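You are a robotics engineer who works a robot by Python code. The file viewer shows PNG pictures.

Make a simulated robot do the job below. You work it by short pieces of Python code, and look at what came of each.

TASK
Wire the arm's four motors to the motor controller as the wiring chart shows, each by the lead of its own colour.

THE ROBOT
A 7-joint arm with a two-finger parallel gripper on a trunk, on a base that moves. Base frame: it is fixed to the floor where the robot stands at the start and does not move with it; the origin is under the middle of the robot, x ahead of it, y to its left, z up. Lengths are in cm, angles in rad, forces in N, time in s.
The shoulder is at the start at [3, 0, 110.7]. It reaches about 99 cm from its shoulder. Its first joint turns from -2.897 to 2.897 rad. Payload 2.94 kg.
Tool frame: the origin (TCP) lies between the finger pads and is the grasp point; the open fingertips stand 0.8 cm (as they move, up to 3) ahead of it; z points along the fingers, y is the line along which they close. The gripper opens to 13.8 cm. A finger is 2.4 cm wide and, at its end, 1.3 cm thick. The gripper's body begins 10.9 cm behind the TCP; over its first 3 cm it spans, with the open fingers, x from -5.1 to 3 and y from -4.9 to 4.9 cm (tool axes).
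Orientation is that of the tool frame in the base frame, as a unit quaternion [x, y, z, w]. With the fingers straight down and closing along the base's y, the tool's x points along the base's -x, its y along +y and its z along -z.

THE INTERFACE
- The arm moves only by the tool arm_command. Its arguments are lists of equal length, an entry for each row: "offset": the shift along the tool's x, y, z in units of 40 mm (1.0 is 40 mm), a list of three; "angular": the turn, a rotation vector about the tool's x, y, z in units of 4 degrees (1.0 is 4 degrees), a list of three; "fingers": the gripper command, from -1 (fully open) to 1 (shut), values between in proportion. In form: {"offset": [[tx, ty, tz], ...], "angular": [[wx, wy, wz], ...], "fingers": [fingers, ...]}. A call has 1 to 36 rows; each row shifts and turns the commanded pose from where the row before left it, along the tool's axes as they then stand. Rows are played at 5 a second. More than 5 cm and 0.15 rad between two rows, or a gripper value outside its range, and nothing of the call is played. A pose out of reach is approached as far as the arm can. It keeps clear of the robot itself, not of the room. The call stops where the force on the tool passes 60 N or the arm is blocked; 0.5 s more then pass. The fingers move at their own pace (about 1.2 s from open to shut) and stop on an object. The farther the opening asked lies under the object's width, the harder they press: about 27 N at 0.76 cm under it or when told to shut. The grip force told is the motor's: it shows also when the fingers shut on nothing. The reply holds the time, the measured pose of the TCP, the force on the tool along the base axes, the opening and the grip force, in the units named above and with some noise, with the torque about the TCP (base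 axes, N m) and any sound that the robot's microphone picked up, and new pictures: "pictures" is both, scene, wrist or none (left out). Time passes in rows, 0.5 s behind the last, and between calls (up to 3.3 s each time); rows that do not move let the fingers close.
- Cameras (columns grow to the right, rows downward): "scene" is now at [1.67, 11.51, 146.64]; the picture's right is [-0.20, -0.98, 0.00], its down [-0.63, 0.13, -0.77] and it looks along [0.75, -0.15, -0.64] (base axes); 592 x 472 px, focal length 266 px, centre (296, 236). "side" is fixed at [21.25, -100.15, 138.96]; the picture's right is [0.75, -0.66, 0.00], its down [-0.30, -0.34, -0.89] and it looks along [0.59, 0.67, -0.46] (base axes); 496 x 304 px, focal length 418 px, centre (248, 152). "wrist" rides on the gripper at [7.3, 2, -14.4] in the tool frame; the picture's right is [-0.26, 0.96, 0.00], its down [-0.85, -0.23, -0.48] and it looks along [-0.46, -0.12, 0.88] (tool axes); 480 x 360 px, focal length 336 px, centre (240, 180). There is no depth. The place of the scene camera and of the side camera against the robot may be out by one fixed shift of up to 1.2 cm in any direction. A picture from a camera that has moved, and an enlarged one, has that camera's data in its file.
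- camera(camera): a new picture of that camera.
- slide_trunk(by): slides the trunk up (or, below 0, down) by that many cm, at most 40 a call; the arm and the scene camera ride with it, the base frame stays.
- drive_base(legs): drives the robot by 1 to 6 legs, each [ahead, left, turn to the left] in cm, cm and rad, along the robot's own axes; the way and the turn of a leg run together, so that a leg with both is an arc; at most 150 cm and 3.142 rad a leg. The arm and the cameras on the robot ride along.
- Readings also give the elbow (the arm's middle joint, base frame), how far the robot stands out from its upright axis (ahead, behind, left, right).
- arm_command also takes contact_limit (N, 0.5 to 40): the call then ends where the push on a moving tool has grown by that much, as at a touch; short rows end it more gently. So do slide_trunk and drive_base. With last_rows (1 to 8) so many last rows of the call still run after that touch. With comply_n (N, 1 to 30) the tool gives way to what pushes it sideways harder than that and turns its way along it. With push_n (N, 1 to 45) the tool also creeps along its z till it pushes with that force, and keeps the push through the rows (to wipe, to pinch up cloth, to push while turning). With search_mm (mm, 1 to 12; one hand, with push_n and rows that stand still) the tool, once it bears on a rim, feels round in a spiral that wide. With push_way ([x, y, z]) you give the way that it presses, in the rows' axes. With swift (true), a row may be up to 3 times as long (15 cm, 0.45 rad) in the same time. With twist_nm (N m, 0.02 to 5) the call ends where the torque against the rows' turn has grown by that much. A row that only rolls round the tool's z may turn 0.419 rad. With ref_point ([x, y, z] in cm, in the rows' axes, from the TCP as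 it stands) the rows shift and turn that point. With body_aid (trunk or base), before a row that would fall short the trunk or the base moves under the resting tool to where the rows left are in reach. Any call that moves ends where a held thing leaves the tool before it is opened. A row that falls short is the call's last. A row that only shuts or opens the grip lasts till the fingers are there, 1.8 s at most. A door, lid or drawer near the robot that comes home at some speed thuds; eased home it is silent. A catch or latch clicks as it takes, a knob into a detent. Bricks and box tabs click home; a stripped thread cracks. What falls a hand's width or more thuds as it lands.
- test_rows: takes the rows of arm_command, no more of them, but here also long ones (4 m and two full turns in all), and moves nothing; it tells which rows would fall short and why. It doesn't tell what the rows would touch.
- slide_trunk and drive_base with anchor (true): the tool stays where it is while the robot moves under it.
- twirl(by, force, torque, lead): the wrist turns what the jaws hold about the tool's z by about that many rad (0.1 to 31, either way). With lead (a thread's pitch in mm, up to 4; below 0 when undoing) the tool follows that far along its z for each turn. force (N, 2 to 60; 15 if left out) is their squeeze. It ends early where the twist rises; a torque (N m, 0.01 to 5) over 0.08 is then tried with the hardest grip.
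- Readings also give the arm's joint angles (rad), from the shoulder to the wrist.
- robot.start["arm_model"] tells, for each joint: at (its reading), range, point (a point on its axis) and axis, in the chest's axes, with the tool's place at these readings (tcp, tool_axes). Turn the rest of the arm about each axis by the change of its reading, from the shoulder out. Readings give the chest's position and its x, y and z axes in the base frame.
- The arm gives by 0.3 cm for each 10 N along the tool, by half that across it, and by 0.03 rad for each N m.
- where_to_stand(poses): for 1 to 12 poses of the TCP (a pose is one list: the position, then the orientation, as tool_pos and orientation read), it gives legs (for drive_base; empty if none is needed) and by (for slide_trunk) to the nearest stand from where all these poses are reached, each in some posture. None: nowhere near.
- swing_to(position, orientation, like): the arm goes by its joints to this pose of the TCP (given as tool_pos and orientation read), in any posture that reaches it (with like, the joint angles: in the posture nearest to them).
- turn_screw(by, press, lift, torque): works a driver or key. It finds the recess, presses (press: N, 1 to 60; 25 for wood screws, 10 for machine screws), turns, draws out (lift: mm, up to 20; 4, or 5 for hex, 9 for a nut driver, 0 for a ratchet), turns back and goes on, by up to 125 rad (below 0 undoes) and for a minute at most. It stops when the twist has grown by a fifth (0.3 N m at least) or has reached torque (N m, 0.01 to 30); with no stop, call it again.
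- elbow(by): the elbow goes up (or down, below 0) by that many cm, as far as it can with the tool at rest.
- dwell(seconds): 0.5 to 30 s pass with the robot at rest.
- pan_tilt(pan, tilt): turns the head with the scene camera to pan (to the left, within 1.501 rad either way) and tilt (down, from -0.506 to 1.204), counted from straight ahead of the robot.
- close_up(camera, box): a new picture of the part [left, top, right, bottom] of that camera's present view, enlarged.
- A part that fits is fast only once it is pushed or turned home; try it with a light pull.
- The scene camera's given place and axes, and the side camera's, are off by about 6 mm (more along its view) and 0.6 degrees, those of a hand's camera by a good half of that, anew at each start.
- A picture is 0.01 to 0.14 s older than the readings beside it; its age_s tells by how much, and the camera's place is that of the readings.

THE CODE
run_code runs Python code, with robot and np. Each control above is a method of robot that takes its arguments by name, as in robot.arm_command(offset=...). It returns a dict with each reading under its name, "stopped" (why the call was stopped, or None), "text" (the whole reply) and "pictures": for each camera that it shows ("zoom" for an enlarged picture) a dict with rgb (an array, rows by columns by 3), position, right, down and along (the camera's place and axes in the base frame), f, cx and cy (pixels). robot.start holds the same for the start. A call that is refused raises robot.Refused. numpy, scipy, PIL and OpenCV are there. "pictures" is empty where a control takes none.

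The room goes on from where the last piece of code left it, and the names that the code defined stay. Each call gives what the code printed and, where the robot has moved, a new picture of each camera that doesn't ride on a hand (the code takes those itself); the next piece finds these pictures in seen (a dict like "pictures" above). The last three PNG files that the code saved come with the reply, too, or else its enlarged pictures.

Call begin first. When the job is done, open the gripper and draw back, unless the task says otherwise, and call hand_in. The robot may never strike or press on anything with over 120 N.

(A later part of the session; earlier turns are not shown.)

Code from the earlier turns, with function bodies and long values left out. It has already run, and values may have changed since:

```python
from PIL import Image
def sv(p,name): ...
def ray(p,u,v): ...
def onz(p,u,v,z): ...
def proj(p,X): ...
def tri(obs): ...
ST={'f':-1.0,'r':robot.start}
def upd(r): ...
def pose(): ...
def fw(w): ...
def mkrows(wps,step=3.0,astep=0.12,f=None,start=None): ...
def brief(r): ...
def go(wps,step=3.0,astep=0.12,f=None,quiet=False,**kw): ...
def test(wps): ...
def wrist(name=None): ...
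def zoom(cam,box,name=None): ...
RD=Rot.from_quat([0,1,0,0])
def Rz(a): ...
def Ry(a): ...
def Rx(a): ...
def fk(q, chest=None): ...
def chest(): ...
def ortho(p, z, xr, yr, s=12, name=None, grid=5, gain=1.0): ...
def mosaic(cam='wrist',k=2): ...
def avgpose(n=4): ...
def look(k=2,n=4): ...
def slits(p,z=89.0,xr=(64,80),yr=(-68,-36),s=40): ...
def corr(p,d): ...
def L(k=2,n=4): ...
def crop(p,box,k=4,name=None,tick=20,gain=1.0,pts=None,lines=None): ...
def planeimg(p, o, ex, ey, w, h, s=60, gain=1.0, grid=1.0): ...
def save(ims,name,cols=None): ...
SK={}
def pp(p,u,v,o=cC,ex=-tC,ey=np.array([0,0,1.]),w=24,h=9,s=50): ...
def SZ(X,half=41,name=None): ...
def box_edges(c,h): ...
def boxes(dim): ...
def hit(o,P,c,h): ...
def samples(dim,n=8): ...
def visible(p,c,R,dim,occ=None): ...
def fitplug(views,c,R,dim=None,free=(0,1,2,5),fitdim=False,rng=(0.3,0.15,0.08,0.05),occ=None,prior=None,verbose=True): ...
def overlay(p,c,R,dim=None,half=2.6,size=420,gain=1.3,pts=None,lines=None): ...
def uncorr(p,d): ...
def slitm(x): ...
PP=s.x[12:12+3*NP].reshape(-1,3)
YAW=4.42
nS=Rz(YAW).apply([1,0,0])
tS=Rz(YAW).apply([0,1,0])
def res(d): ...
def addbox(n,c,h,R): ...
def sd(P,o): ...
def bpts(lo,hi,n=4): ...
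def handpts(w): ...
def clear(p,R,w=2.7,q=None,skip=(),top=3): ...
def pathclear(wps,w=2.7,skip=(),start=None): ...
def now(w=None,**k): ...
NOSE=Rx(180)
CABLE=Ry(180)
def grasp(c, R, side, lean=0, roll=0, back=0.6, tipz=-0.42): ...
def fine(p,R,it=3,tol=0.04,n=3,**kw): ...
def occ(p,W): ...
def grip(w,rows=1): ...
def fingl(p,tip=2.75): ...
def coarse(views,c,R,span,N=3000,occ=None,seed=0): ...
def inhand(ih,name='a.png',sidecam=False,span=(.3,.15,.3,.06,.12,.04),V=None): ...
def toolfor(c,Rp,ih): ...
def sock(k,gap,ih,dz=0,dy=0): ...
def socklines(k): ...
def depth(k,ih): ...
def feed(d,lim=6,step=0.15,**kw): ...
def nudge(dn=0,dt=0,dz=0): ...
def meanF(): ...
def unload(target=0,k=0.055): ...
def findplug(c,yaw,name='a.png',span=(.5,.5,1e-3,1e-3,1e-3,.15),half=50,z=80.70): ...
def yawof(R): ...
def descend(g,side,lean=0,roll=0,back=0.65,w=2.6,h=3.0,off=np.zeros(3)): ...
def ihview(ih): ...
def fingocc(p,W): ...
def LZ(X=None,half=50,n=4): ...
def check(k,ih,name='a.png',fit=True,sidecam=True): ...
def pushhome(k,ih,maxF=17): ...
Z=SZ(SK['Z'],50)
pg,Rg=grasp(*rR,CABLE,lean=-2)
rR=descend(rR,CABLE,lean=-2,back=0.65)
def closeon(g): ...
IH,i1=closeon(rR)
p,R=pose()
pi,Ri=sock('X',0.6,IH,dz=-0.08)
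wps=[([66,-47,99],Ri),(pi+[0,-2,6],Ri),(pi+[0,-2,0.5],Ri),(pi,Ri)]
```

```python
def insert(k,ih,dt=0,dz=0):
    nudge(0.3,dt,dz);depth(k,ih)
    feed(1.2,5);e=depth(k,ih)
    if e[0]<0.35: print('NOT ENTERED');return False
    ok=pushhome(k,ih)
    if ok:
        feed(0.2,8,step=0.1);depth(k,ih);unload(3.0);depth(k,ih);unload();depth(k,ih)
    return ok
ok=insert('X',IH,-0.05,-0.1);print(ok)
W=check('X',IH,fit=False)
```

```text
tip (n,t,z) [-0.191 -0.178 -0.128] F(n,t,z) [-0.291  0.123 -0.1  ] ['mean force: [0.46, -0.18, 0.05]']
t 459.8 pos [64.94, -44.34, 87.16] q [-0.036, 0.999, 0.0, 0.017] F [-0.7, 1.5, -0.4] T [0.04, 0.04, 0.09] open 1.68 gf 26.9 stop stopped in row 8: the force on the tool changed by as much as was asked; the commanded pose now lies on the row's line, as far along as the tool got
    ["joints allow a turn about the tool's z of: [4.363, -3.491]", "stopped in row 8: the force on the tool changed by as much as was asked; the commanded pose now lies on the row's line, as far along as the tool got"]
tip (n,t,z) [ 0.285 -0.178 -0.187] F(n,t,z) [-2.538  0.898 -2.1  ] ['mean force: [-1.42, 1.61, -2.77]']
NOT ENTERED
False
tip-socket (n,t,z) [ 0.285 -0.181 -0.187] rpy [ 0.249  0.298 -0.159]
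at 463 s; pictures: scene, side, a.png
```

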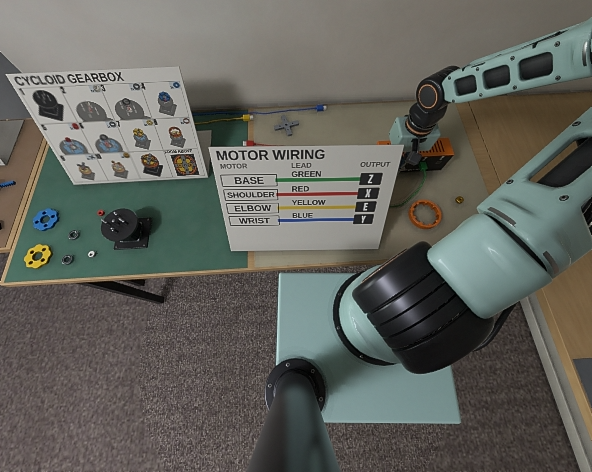

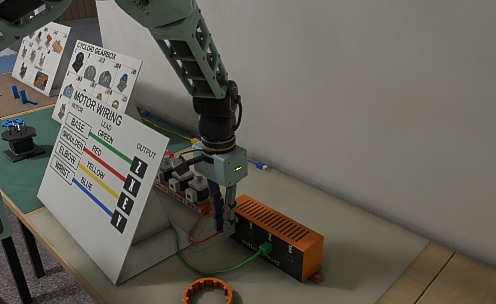

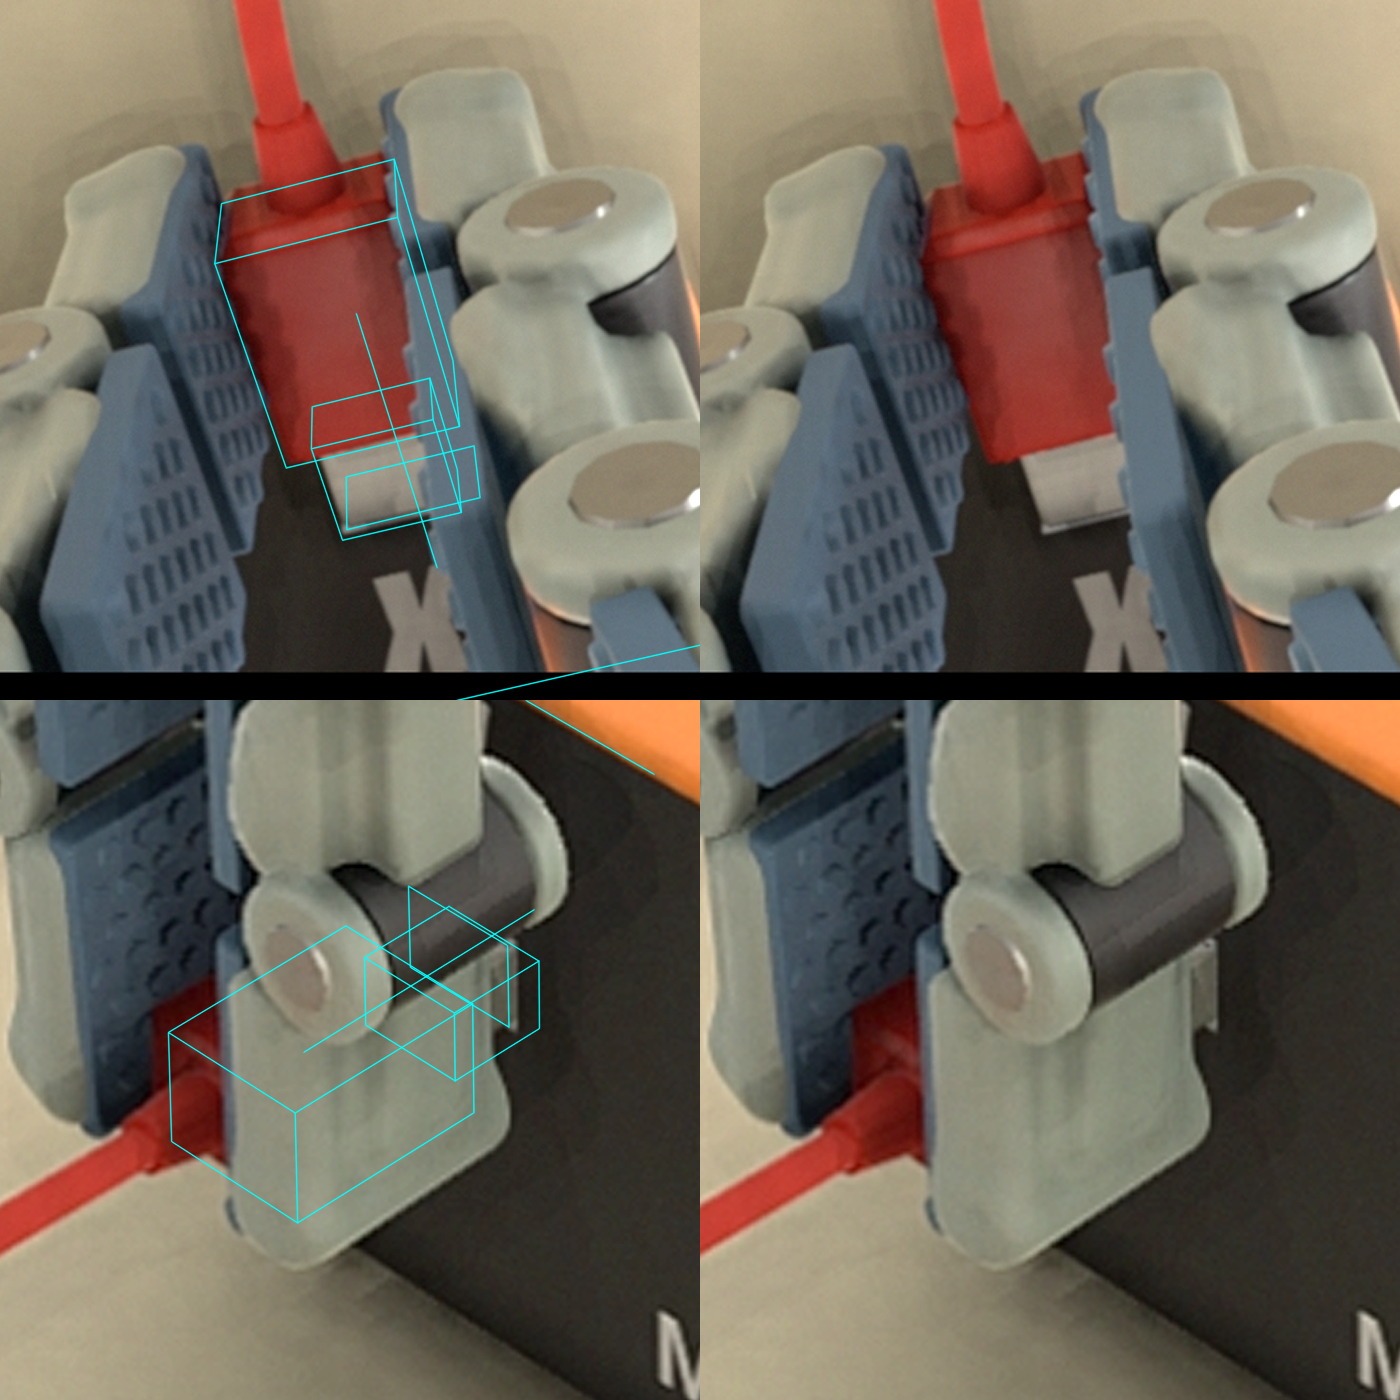

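```python
nudge(0,0.1,-0.09);depth('X',IH)
feed(0.7,6,step=0.1);e=depth('X',IH)
if e[0]>0.55:
    ok=pushhome('X',IH)
    if ok: feed(0.2,8,step=0.1);depth('X',IH);unload(3.0);depth('X',IH);unload();depth('X',IH)
W=check('X',IH,fit=False)
```

```text
tip (n,t,z) [ 0.289 -0.154 -0.25 ] F(n,t,z) [ 0.729  0.345 -0.5  ] ['mean force: [-0.05, -0.78, -0.47]']
t 467.0 pos [65.26, -44.2, 87.23] q [-0.037, 0.999, 0.0, 0.015] F [-5.8, 0.7, 0.8] T [0.02, 0.11, 0.01] open 1.68 gf 26.7 stop None
    ["joints allow a turn about the tool's z of: [4.363, -3.491]"]
tip (n,t,z) [ 0.737 -0.038 -0.189] F(n,t,z) [-6.151  0.877  0.2  ] ['mean force: [-5.73, 0.35, 0.96]']
t 469.4 pos [65.38, -44.17, 87.16] q [-0.035, 0.999, -0.001, 0.014] F [-9.2, -0.1, 1.2] T [-0.01, 0.18, 0.0] open 1.68 gf 26.9 stop None
    ["joints allow a turn about the tool's z of: [4.363, -3.491]"]
  F [-9.622 -0.309  1.36 ]
t 471.2 pos [65.44, -44.17, 87.22] q [-0.036, 0.999, 0.001, 0.011] F [-11.6, -0.6, 2.7] T [0.02, 0.23, 0.02] open 1.68 gf 27.4 stop None
    ["joints allow a turn about the tool's z of: [4.363, -3.491]"]
  F [-12.165   1.311   2.06 ]
t 473.0 pos [65.72, -44.25, 87.15] q [-0.036, 0.999, 0.0, 0.011] F [-11.4, 0.3, 2.4] T [0.02, 0.23, 0.06] open 1.68 gf 26.9 stop None
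    ["joints allow a turn about the tool's z of: [4.363, -3.491]", 'heard: snap']
  F [-11.16    1.344   2.2  ]
SNAP
tip (n,t,z) [ 1.161 -0.128 -0.293] F(n,t,z) [-10.614   1.523   1.9  ] ['mean force: [-11.08, 0.17, 1.96]']
t 476.2 pos [65.74, -44.25, 87.17] q [-0.035, 0.999, 0.0, 0.009] F [-14.5, -0.9, 1.5] T [0.0, 0.33, 0.03] open 1.68 gf 26.8 stop None
    ["joints allow a turn about the tool's z of: [4.363, -3.491]"]
tip (n,t,z) [ 1.17  -0.141 -0.285] F(n,t,z) [-14.48    0.818   0.3  ] ['mean force: [-14.27, -1.21, 0.92]']
F [ 2.779 -0.385 -1.19 ]
tip (n,t,z) [ 1.176 -0.139 -0.278] F(n,t,z) [ 2.155 -0.668 -1.1  ] ['mean force: [2.9, -0.36, -1.64]']
F [ 0.344  0.044 -0.12 ]
tip (n,t,z) [ 1.178 -0.139 -0.274] F(n,t,z) [0.062 0.798 0.2  ] ['mean force: [-0.05, 0.33, 0.03]']
tip-socket (n,t,z) [ 1.181 -0.139 -0.274] rpy [ 0.016  0.077 -0.393]
at 493 s; pictures: scene, side, a.png
```

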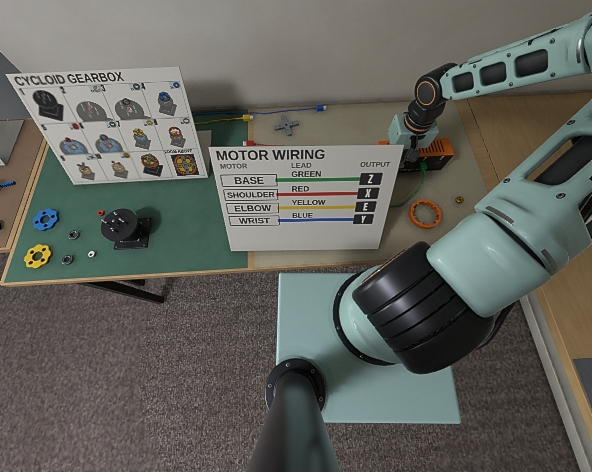

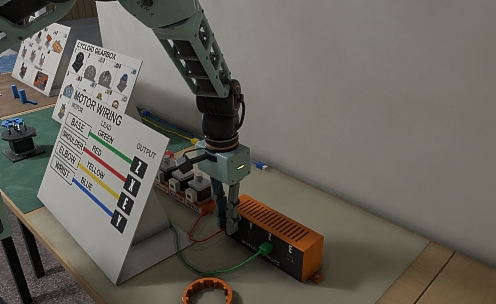

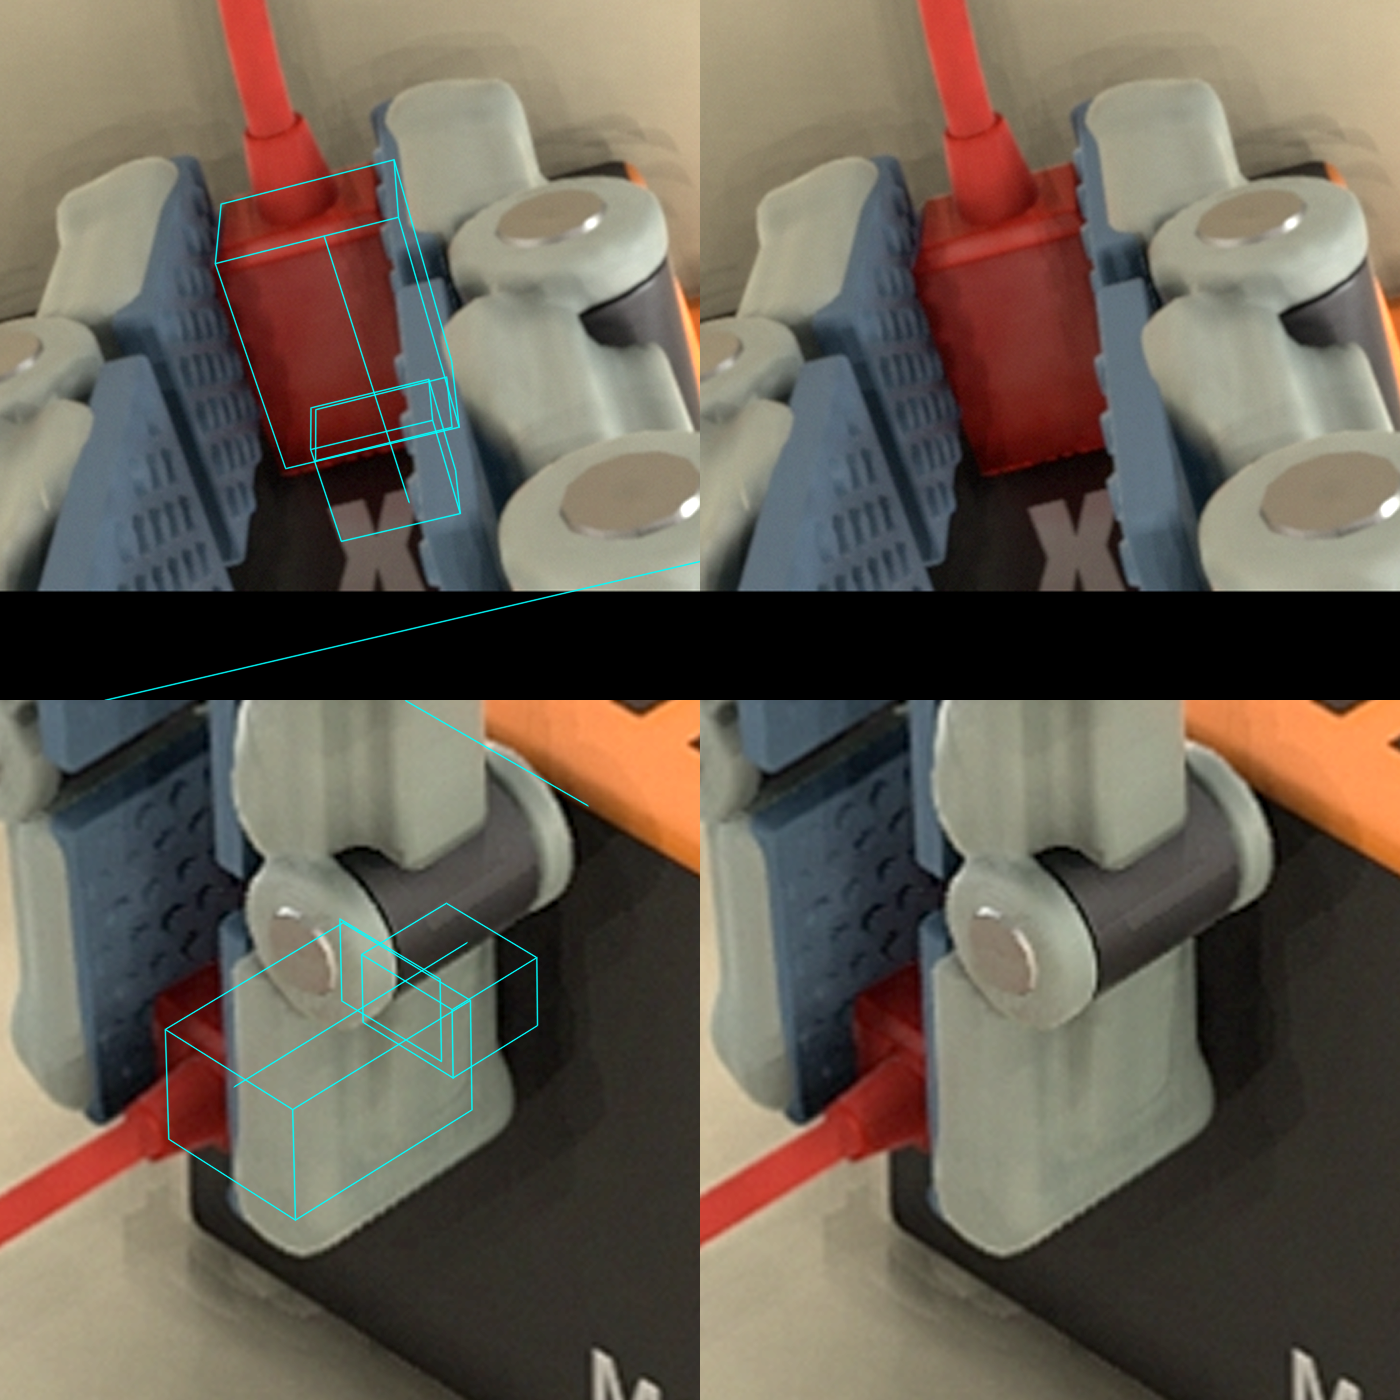

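```python
grip(2.7)
p,R=pose()
wps=[(p+[-0.2,0,2.5],R),(p+[-0.3,-2,5],R),(p+[1,-2,10],R),([70,-46,113],R)];pathclear(wps,2.7)
go(wps[:3],step=1,contact_limit=5);go(wps[3:]+[([68,-42,114],Rz(-60)*RD)],f=fw(8));print(ST['r']['joint angles'],ST['r']['elbow'])
r=upd(robot.drive_base(legs=[[-1.5,36,0]])); print(r['robot x, y, heading'],r['tool_pos'],r['stopped'])
r=go([([72,-8,108],Rz(-86)*RD)]);now()
G1=L(2);sv(G1,'a.png');ortho(G1,80.7,(55,98),(-50,10),18,'b.png',gain=1.4);
```

```text
t 493.6 pos [65.69, -44.26, 87.12] q [-0.035, 0.999, -0.001, 0.019] F [0.1, 0.2, -0.1] T [-0.01, -0.02, 0.02] open 2.7 gf 0.0 stop None
    ['mean force: [0.12, 0.12, 0.0]', "joints allow a turn about the tool's z of: [4.363, -3.491]"]
 -> [ 65.49 -44.26  89.62] [(0.75, 'fing', 'ctl'), (1.7, 'cam', 'chart'), (4.24, 'body', 'chart')]
 -> [ 65.39 -46.26  92.12] [(0.93, 'fing', 'ctl'), (2.33, 'cam', 'chart'), (4.33, 'body', 'chart')]
 -> [ 66.69 -46.26  97.12] [(2.53, 'fing', 'ctl'), (3.93, 'cam', 'chart'), (5.19, 'body', 'chart')]
 -> [ 70. -46. 113.] [(6.89, 'body', 'chart'), (7.09, 'cam', 'chart'), (7.58, 'fing', 'ctl')]
t 498.3 pos [66.66, -46.23, 97.12] q [-0.035, 0.999, 0.0, 0.019] F [0.1, 0.4, 0.2] T [0.03, 0.03, -0.01] open 2.69 gf 0.1 stop None
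    ["joints allow a turn about the tool's z of: [4.363, -3.491]"]
t 502.0 pos [68.22, -41.92, 113.89] q [0.498, 0.867, -0.002, 0.003] F [-0.6, -0.7, -0.1] T [0.01, -0.01, 0.0] open 7.97 gf 0.0 stop None
    ["joints allow a turn about the tool's z of: [2.094, -4.712]"]
[0.986, 0.534, 0.986, 1.717, -0.492, 1.154, 1.189] [35.02, -44.59, 152.57]
[16.83, 6.09, -0.0] [66.55, -5.8, 114.03] None
t 506.8 pos [72.0, -8.03, 107.95] q [0.684, 0.73, -0.001, -0.001] F [-0.3, -0.3, 0.1] T [0.01, -0.03, 0.01] open 7.97 gf 0.1 stop None
    ["joints allow a turn about the tool's z of: [2.443, -4.887]"]
clear [(9.63, 'fing', 'chart'), (13.63, 'fing', 'strutL'), (15.67, 'fing', 'pBASE'), (16.08, 'body', 'chart'), (16.52, 'fing', 'pSHOULDER')] q [0.78, 0.703, 0.754, 1.55, -0.52, 1.101, 1.607]
at 509 s; pictures: scene, side, a.png, b.png
```

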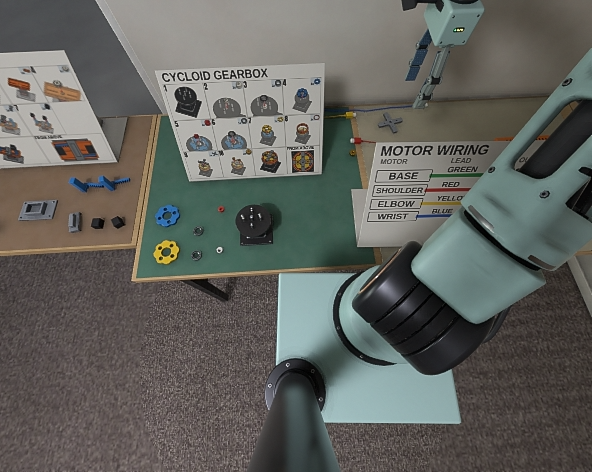

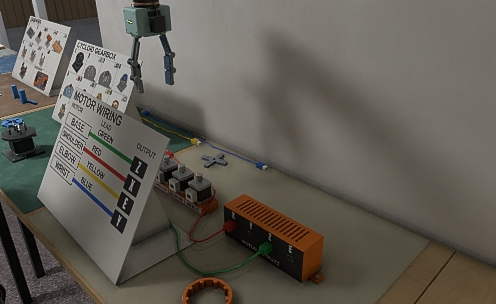

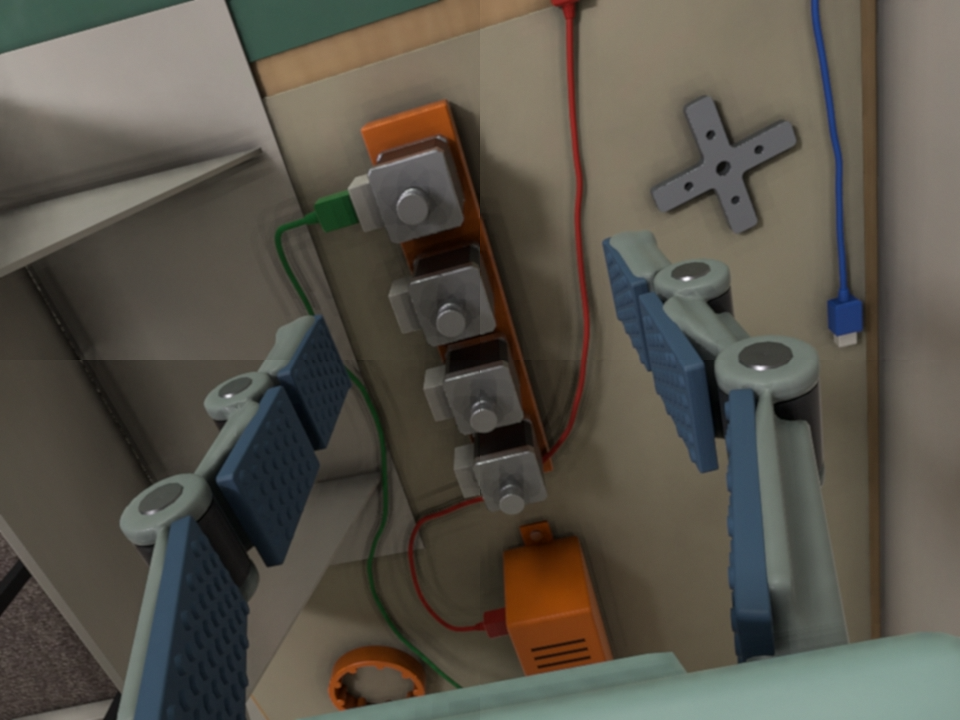

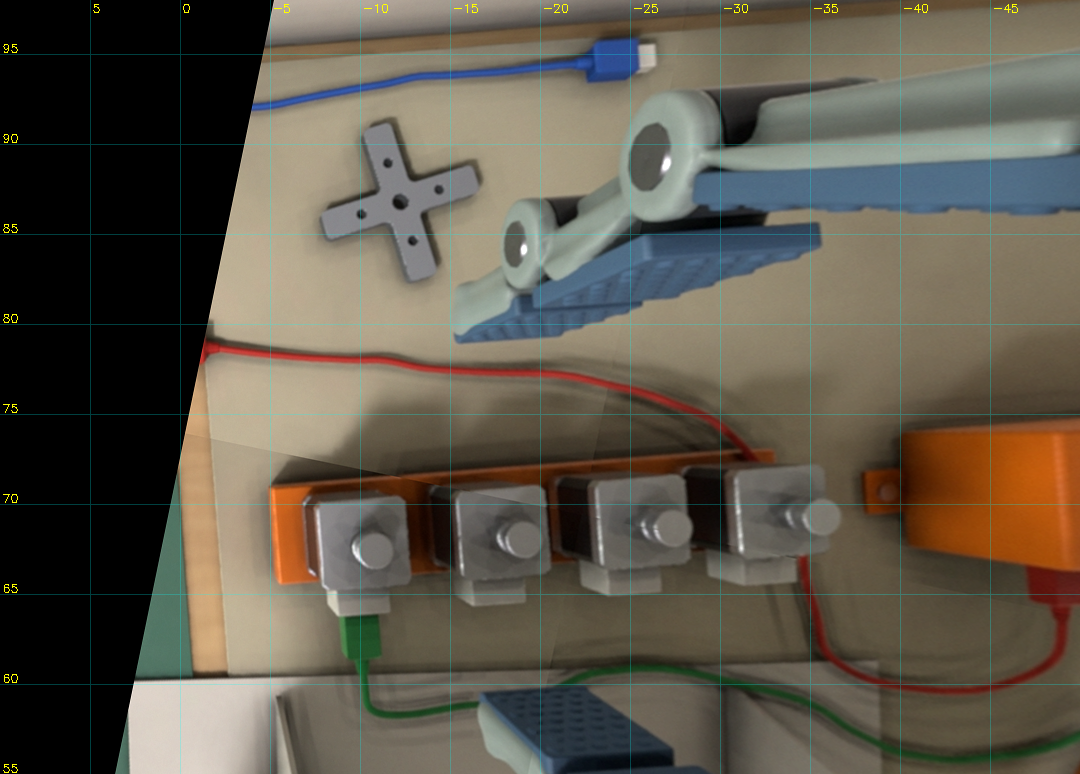

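```python
r=upd(robot.elbow(by=10));print(r['joint angles'],r['elbow'],r['stopped'])
rL=(PP[1].copy(),Rz(96));pg,Rg=grasp(*rL,NOSE,lean=3)
pi,Ri=grasp(SK['SHOULDER']-2.8*nS,Rz(YAW),NOSE,lean=3)
wps=[([77,-3,102],Rg),(pg+[0,-1,8],Rg),(pg+[0,0,6],Rg)];pathclear(wps+[(pg,Rg)],3)
test(wps+[(pg,Rg),([78,-8,100],Rg),([72,-16,120],Rz(-45)*Rg),([65,-18,120],Ri),(pi,Ri)])
```

```text
[0.365, 0.579, 0.131, 1.55, -0.084, 1.016, 1.295] [41.1, -1.28, 150.88] None
 -> [ 77.  -3. 102.] [(11.44, 'cam', 'gearchart'), (11.82, 'fing', 'pBASE'), (12.72, 'fing', 'chart')]
 -> [78.724 -1.104 91.022] [(3.82, 'cam', 'gearchart'), (6.91, 'fing', 'mBASE'), (8.16, 'fing', 'table')]
 -> [78.724 -0.104 89.022] [(2.8, 'cam', 'gearchart'), (6.16, 'fing', 'table'), (7.05, 'fing', 'mBASE')]
 -> [78.724 -0.104 83.022] [(0.16, 'fing', 'table'), (2.83, 'cam', 'gearchart'), (6.15, 'fing', 'mbase')]
every row is in reach
at 510 s; pictures: scene, side
```

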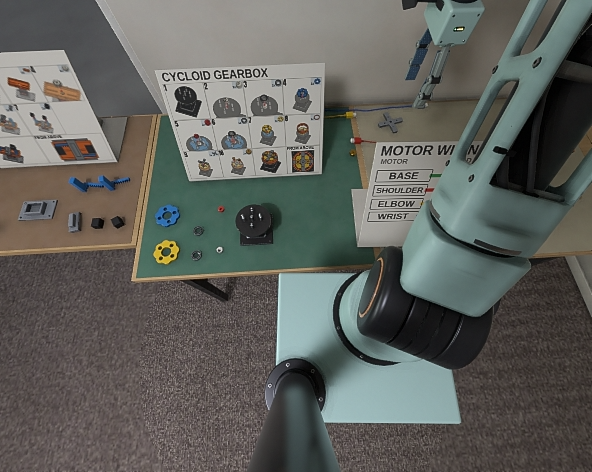

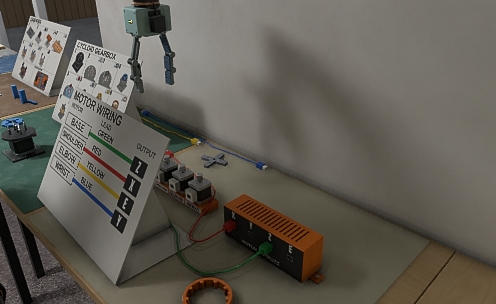

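```python
go(wps,f=fw(3.2),step=1.5,contact_limit=6);now()
rL=findplug(rL[0],96)
```

```text
t 519.6 pos [78.48, -0.31, 88.83] q [0.67, 0.742, -0.018, 0.02] F [0.1, -0.4, 0.8] T [-0.01, 0.0, -0.01] open 3.2 gf 0.1 stop None
    ["joints allow a turn about the tool's z of: [2.094, -5.061]"]
clear [(2.97, 'cam', 'gearchart'), (5.97, 'fing', 'table'), (6.77, 'fing', 'mBASE'), (7.66, 'fing', 'mbase'), (8.15, 'fing', 'pBASE')] q [0.129, 1.002, 0.059, 1.381, -0.152, 0.754, 1.487]
fit [78.581 -0.32  80.7  ] rpy [ 0.     0.    93.656] n 136 med 0.007325135061878227 
in tool [0.378 0.003 8.197]
at 522 s; pictures: scene, side, a.png
```

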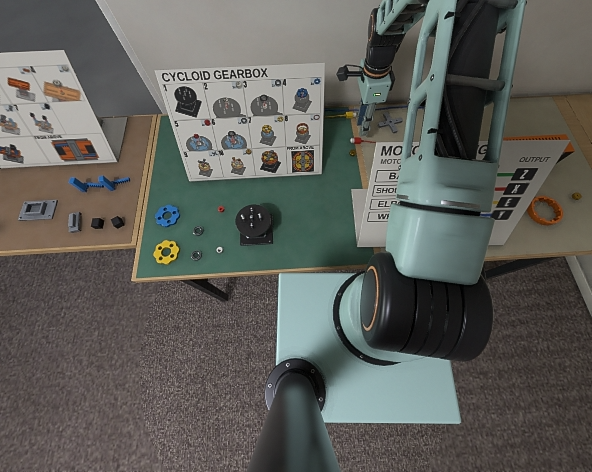

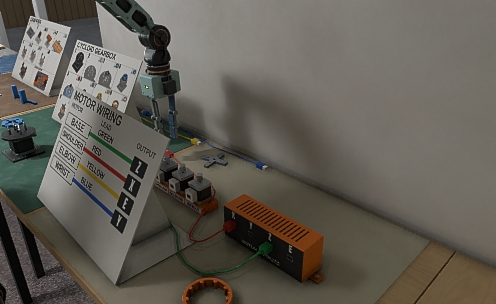

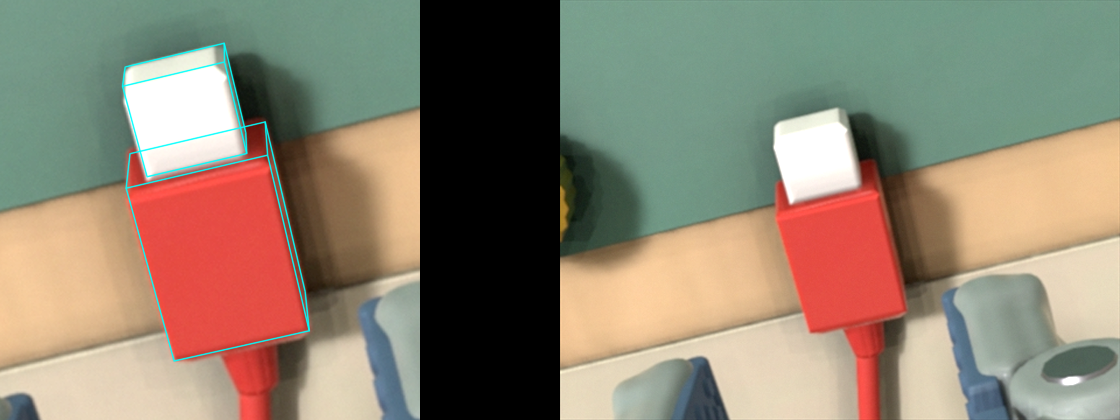

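```python
rL=descend(rL,NOSE,lean=3,back=0.65)
IH,i1=closeon(rL)
p,R=pose()
wps=[(p+[0,-1,4],R),([78,-10,96],R),([77,-16,98],Rz(50)*R)];pathclear(wps,1.7)
go(wps,step=1.5,contact_limit=4);now()
IHb,V=inhand(IH,'a.png',sidecam=True,span=(.25,.15,.3,.06,.15,.03))
```

```text
fit [78.667 -0.337 80.7  ] rpy [ 0.     0.    93.971] n 136 med 0.009323410853131068 
in tool [ 0.682 -0.057  5.3  ]
t 527.9 pos [78.64, -0.85, 83.14] q [0.684, 0.729, -0.017, 0.022] F [-0.5, 0.0, 0.0] T [-0.04, 0.04, 0.0] open 2.61 gf 0.0 stop stopped in row 9: the force on the tool changed by as much as was asked; the commanded pose now lies on the row's line, as far along as the tool got
    ["joints allow a turn about the tool's z of: [2.094, -5.061]", "stopped in row 9: the force on the tool changed by as much as was asked; the commanded pose now lies on the row's line, as far along as the tool got"]
fit [78.57  -0.338 80.7  ] rpy [ 0.     0.    93.941] n 136 med 0.008377740980031754 
in tool [ 0.65  -0.05   2.407]
t 531.8 pos [78.64, -0.86, 83.13] q [0.681, 0.732, -0.016, 0.022] F [0.6, -1.0, -0.1] T [0.01, -0.03, 0.01] open 1.92 gf 0.0 stop None
    ['mean force: [-0.06, 0.11, -0.01]', "joints allow a turn about the tool's z of: [2.094, -5.061]"]
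t 532.6 pos [78.64, -0.86, 83.14] q [0.681, 0.732, -0.016, 0.022] F [0.1, -0.3, 0.3] T [-0.01, 0.01, -0.01] open 1.73 gf 26.3 stop None
    ['mean force: [-0.4, -0.09, 0.04]', "joints allow a turn about the tool's z of: [2.094, -5.061]"]
fit [78.732 -0.352 80.696] rpy [-0.059 -0.147 94.469] n 118 med 0.00547226119915307 
in hand [ 0.65  -0.04   2.407] [0.631 0.113 2.41 ] [-179.702    3.244   -0.324]
 -> [78.64  -1.86  87.135] [(1.6, 'fing', 'table'), (4.33, 'cam', 'gearchart'), (6.11, 'fing', 'mBASE')]
 -> [ 78. -10.  96.] [(5.25, 'fing', 'table'), (5.48, 'cam', 'gearchart'), (5.85, 'fing', 'mBASE')]
 -> [ 77. -16.  98.] [(7.39, 'fing', 'pSHOULDER'), (7.45, 'fing', 'pBASE'), (8.12, 'fing', 'mBASE')]
t 543.1 pos [77.01, -15.94, 98.06] q [0.309, 0.951, -0.004, 0.026] F [1.1, -0.3, 0.4] T [0.01, -0.02, -0.01] open 1.73 gf 27.1 stop None
    ["joints allow a turn about the tool's z of: [3.316, -3.84]"]
clear [(7.74, 'fing', 'pSHOULDER'), (8.67, 'fing', 'pELBOW'), (8.89, 'fing', 'mSHOULDER'), (9.41, 'fing', 'mELBOW'), (10.35, 'fing', 'pBASE')] q [0.55, 0.888, 0.293, 1.339, -0.295, 0.904, 0.443]
fit [ 76.606 -15.661  95.489] rpy [  0.174  -9.227 143.408] n 201 med 0.011085636202541565 
in hand [ 0.62  -0.057  2.529] tool in plug rpy [-0.596 12.204  0.407] tip [ 2.794 -0.036  2.059]
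at 545 s; pictures: scene, side, a.png
```

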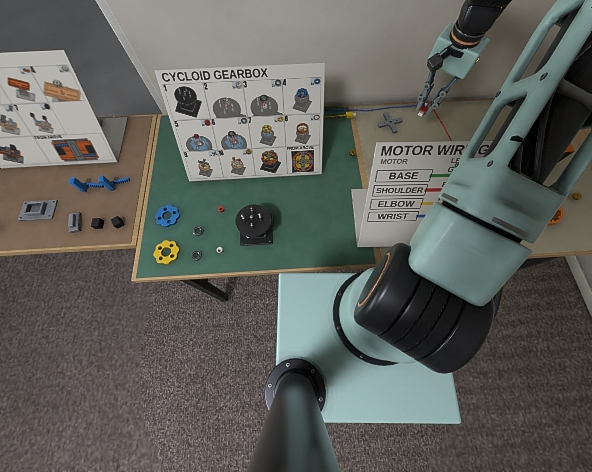

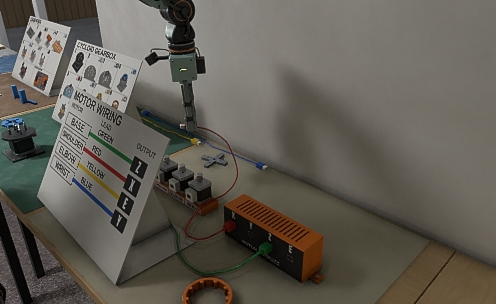

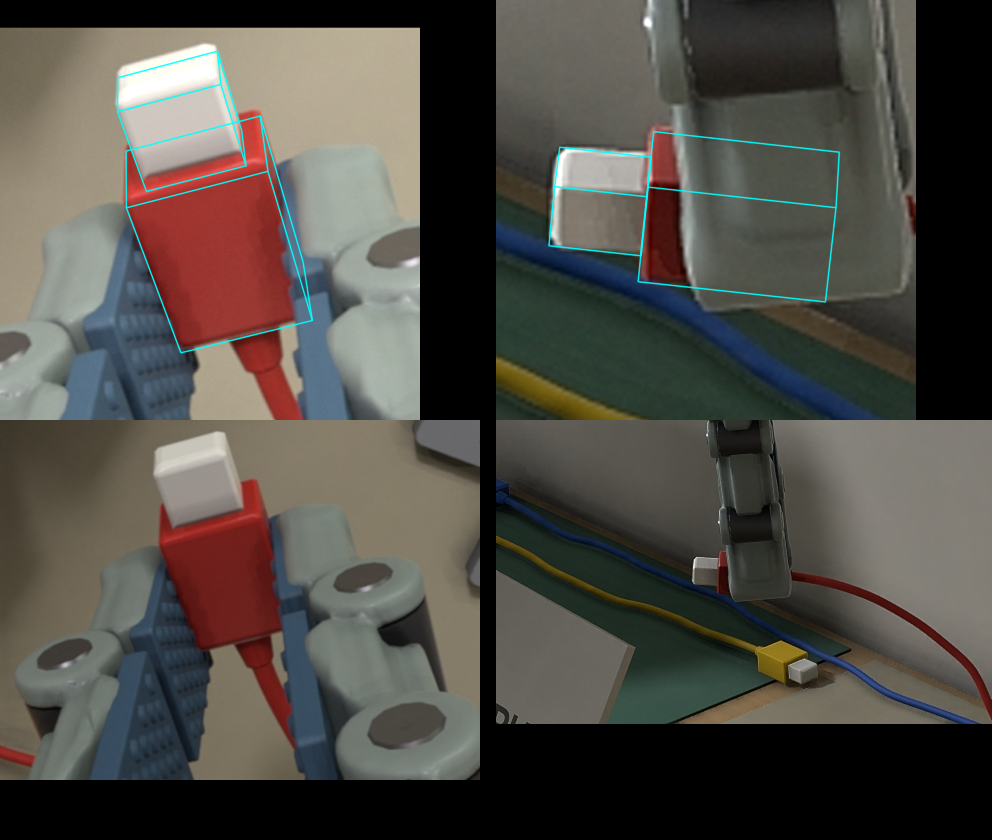

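```python
Z=V[1];ex,ey,ez=Z['tR'].as_matrix().T
i1=planeimg(Z,Z['tp']-0.7*ey+2*ez+ex,-ex,-ez,7,5,150,1.6,grid=0.5)
save([i1,crop(V[0],[120,0,340,280],750/280,tick=0,gain=1.3)],'b.png')
for vv in ([V[0]],[V[1]]):
    c=Z['tR'].apply([0.68,0,2.4])+Z['tp'];R=Z['tR']*(Ry(8)*NOSE).inv()
    c,R=coarse(vv,c,R,(.25,.15,.25,.02,.1,.02),occ=occ)
    g=fitplug(vv,c,R,free=range(6),occ=occ,prior=[.2,.2,.2,.02,.1,.02],rng=(0.05,0.04))
    ci=Z['tR'].inv().apply(g[0]-Z['tp']);Ri_=Z['tR'].inv()*g[1];print(ci,(Ri_.inv()*NOSE.inv()).as_euler('xyz',degrees=True),ci+Ri_.apply([2.225,0,0]))
```

```text
fit [ 76.55  -15.62   95.487] rpy [  0.488  -4.402 143.409] n 120 med 0.008144269878341291 
[ 0.689 -0.057  2.528] [-0.947  7.381  0.374] [ 2.895 -0.038  2.243]
fit [ 76.534 -15.782  95.568] rpy [ -1.127 -10.421 145.838] n 101 med 0.008923410849579611 
[ 0.602 -0.196  2.45 ] [ 0.298 13.429 -1.779] [ 2.765 -0.268  1.934]
at 545 s; pictures: none, as the robot has not moved
```

View /workdir/runs/start0/b.png

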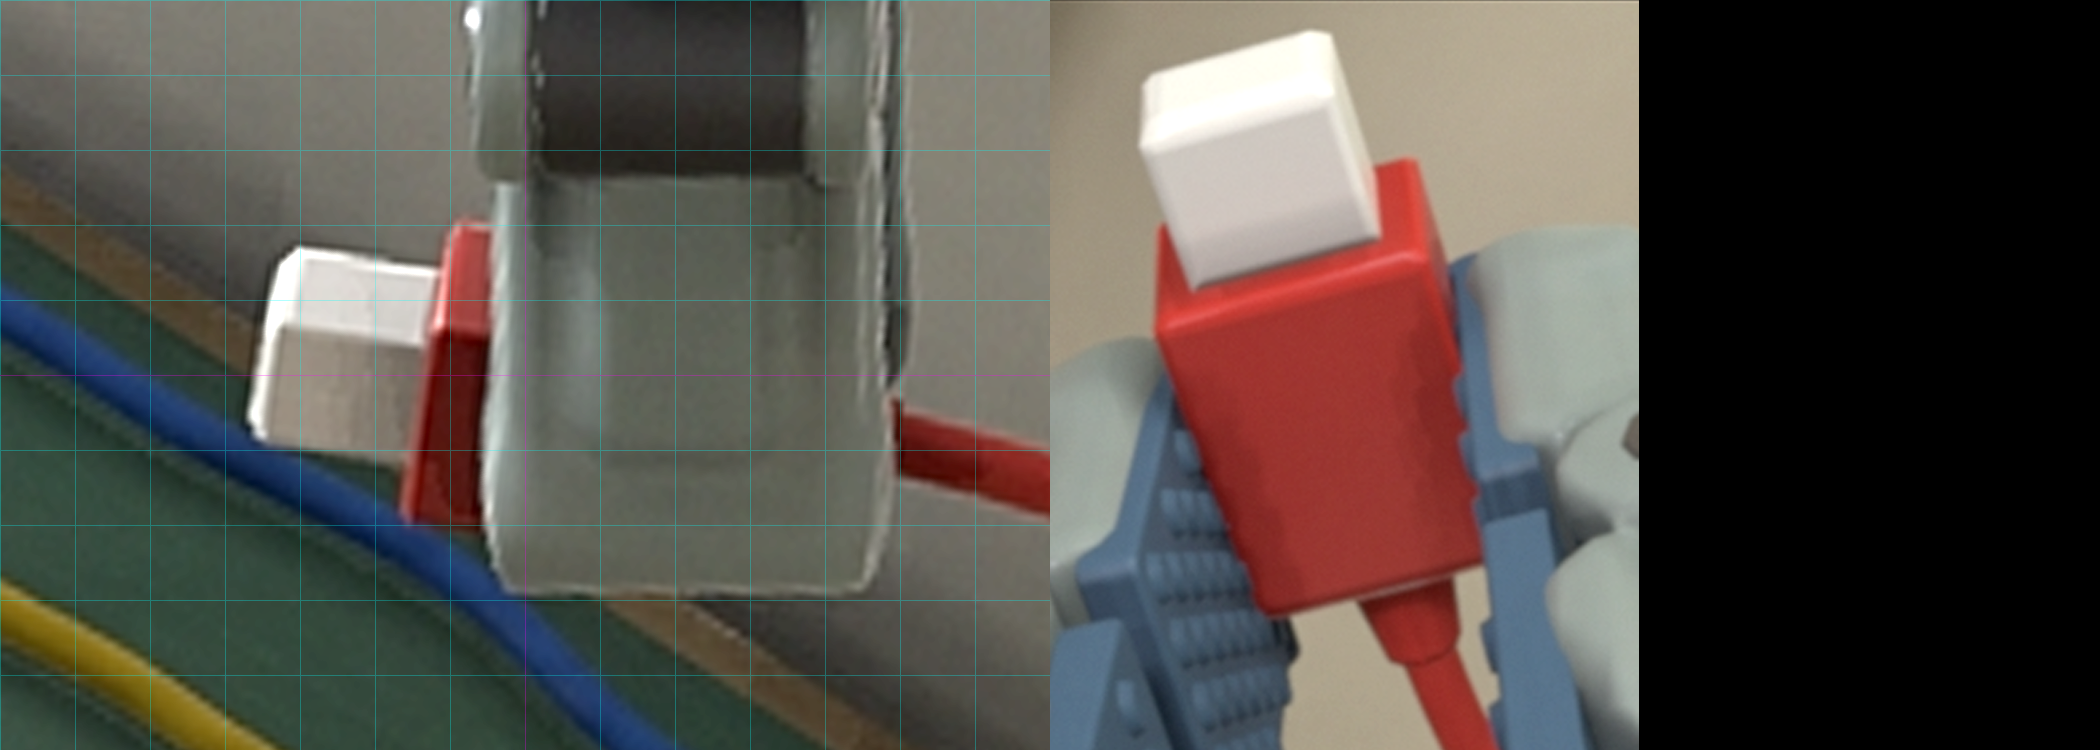

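```python
IH=(np.array([0.68,-0.05,2.29]),(Ry(8.8)*NOSE).inv())
pi,Ri=sock('SHOULDER',0.6,IH);print(pi)
p,R=pose();Rv=Rz(YAW)*NOSE
wps=[([77,-22,108],Rz(90)*Rv),([74,-28,120],Ry(-15)*Rz(40)*Rv),([64,-28,126],Ry(-15)*Rv)]
w2=[([64,-19,122],Rv),([64,-16,106],Ri),(pi+[0.8,0,7],Ri),(pi+[0,0,2.5],Ri),(pi,Ri)]
pathclear(wps+w2,1.7);test(wps+w2)
go(wps,step=1.2,contact_limit=3);now();sv(SZ([66,-30,92],90),'a.png')
```

```text
[ 62.423 -16.095  87.212]
 -> [ 77. -22. 108.] [(8.7, 'fing', 'pSHOULDER'), (9.34, 'fing', 'pELBOW'), (9.99, 'fing', 'mSHOULDER')]
 -> [ 74. -28. 120.] [(16.03, 'wrist', 'wall'), (16.06, 'body', 'wall'), (16.66, 'cam', 'wall')]
 -> [ 64. -28. 126.] [(17.07, 'fing', 'chart'), (20.01, 'cam', 'wall'), (22.51, 'fing', 'wall')]
 -> [ 64. -19. 122.] [(13.79, 'fing', 'chart'), (21.38, 'fing', 'strutR'), (22.45, 'fing', 'strutL')]
 -> [ 64. -16. 106.] [(5.75, 'fing', 'chart'), (11.93, 'body', 'chart'), (11.96, 'fing', 'strutL')]
 -> [ 63.223 -16.095  94.212] [(3.31, 'box', 'chart'), (4.7, 'fing', 'pSHOULDER'), (5.07, 'fing', 'mSHOULDER')]
 -> [ 62.423 -16.095  89.712] [(2.45, 'fing', 'hSHOULDER'), (3.18, 'box', 'chart'), (3.7, 'fing', 'mSHOULDER')]
 -> [ 62.423 -16.095  87.212] [(2.07, 'fing', 'hSHOULDER'), (3.05, 'fing', 'mSHOULDER'), (3.3, 'fing', 'hELBOW')]
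every row is in reach
t 560.5 pos [64.13, -27.98, 126.01] q [0.991, 0.041, 0.131, 0.005] F [0.5, -0.1, 0.2] T [-0.01, -0.01, 0.01] open 1.73 gf 26.7 stop None
    ["joints allow a turn about the tool's z of: [0.873, -6.109]"]
clear [(17.45, 'fing', 'chart'), (22.83, 'fing', 'strutR'), (28.41, 'cam', 'wall'), (28.62, 'body', 'chart'), (29.19, 'box', 'chart')] q [0.654, 0.351, -0.131, 1.403, 0.243, 1.21, 2.225]
at 561 s; pictures: scene, side, a.png
```

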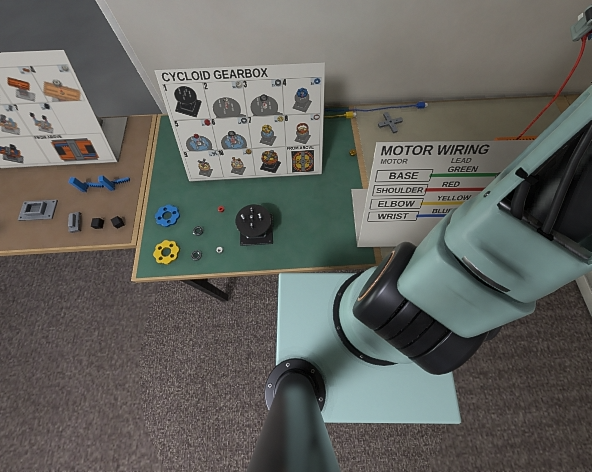

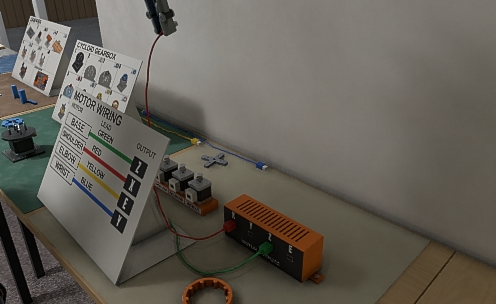

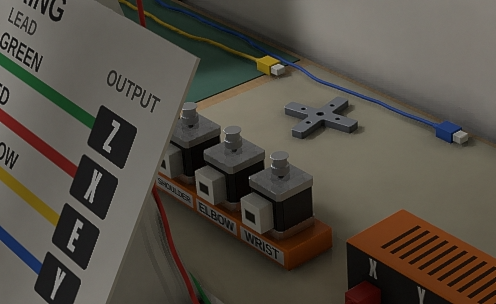

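```python
go(w2[:3],step=1.2,contact_limit=3);now();sv(SZ([62,-32,86],80),'a.png');sv(mosaic('wrist',2),'b.png')
```

```text
t 576.3 pos [63.19, -16.05, 94.22] q [0.996, 0.036, -0.077, 0.003] F [0.5, 0.0, -0.1] T [0.01, 0.0, -0.01] open 1.73 gf 26.6 stop None
    ["joints allow a turn about the tool's z of: [1.047, -6.283]"]
clear [(3.3, 'box', 'chart'), (4.72, 'fing', 'pSHOULDER'), (5.09, 'fing', 'mSHOULDER'), (5.16, 'body', 'chart'), (5.49, 'fing', 'hSHOULDER')] q [0.358, 0.771, -0.113, 1.688, 0.007, 0.822, 2.623]
at 576 s; pictures: scene, side, a.png, b.png
```

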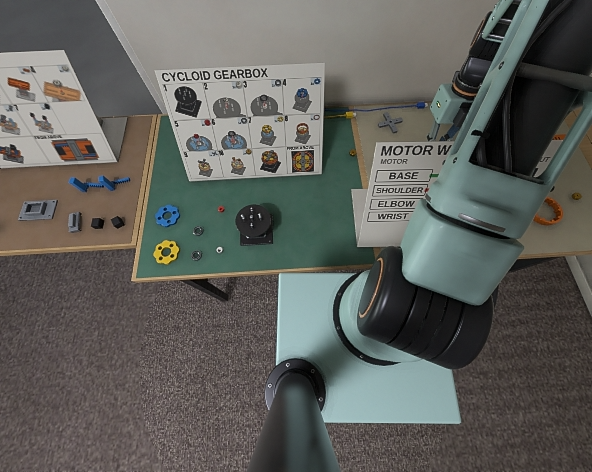

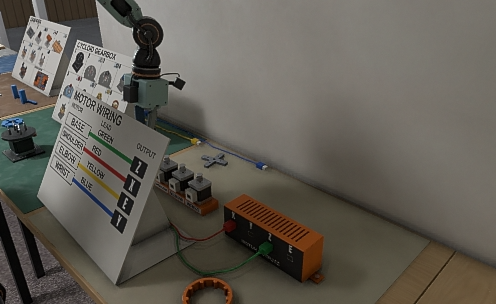

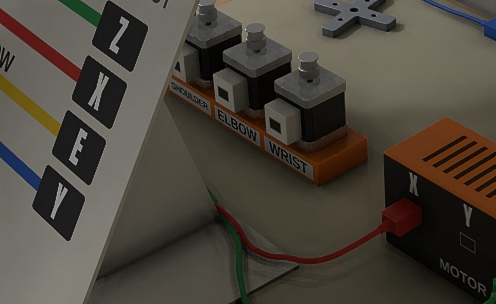

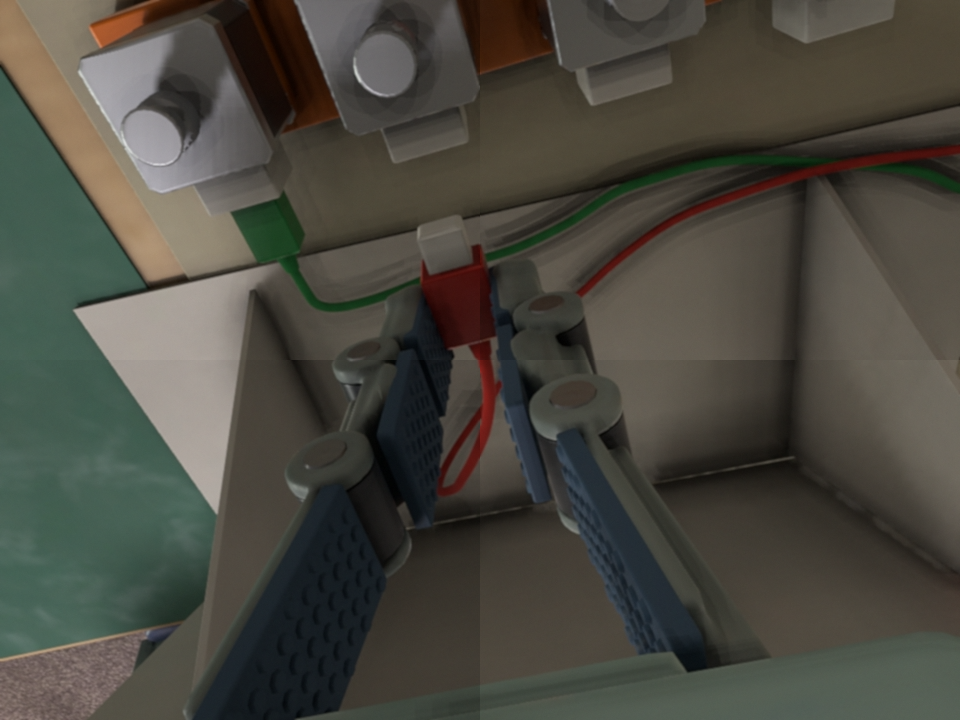

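```python
go(w2[3:],step=1.0,contact_limit=4);fine(pi,Ri,it=2,n=1);now()
W=check('SHOULDER',IH)
def housing(W,k):
    return planeimg(W,SK[k]+[0,0,1.15],-tS,nS,5,4,140,1.5,grid=0.25)
Image.fromarray(housing(W,'SHOULDER')).save('b.png')
```

```text
t 579.6 pos [62.22, -16.3, 87.22] q [0.996, 0.04, -0.077, 0.001] F [0.3, 0.4, 0.5] T [-0.01, 0.0, -0.01] open 1.73 gf 26.9 stop None
    ["joints allow a turn about the tool's z of: [1.047, -6.283]"]
fine err [-0.027 -0.075  0.142] [ 0.311 -0.058 -0.534] F [-0.7, 0.1, 0.7]
clear [(1.98, 'fing', 'hSHOULDER'), (2.97, 'fing', 'mSHOULDER'), (3.23, 'fing', 'hBASE'), (3.28, 'fing', 'hELBOW'), (3.41, 'fing', 'mBASE')] q [0.367, 0.906, -0.101, 1.691, 0.0, 0.681, 2.639]
tip-socket (n,t,z) [-0.564  0.035 -0.14 ] rpy [-0.389 -0.06  -0.48 ]
tip-socket (n,t,z) [-0.599 -0.19  -0.138] rpy [-0.336 -0.095  0.038]
at 584 s; pictures: scene, side, a.png, b.png
```

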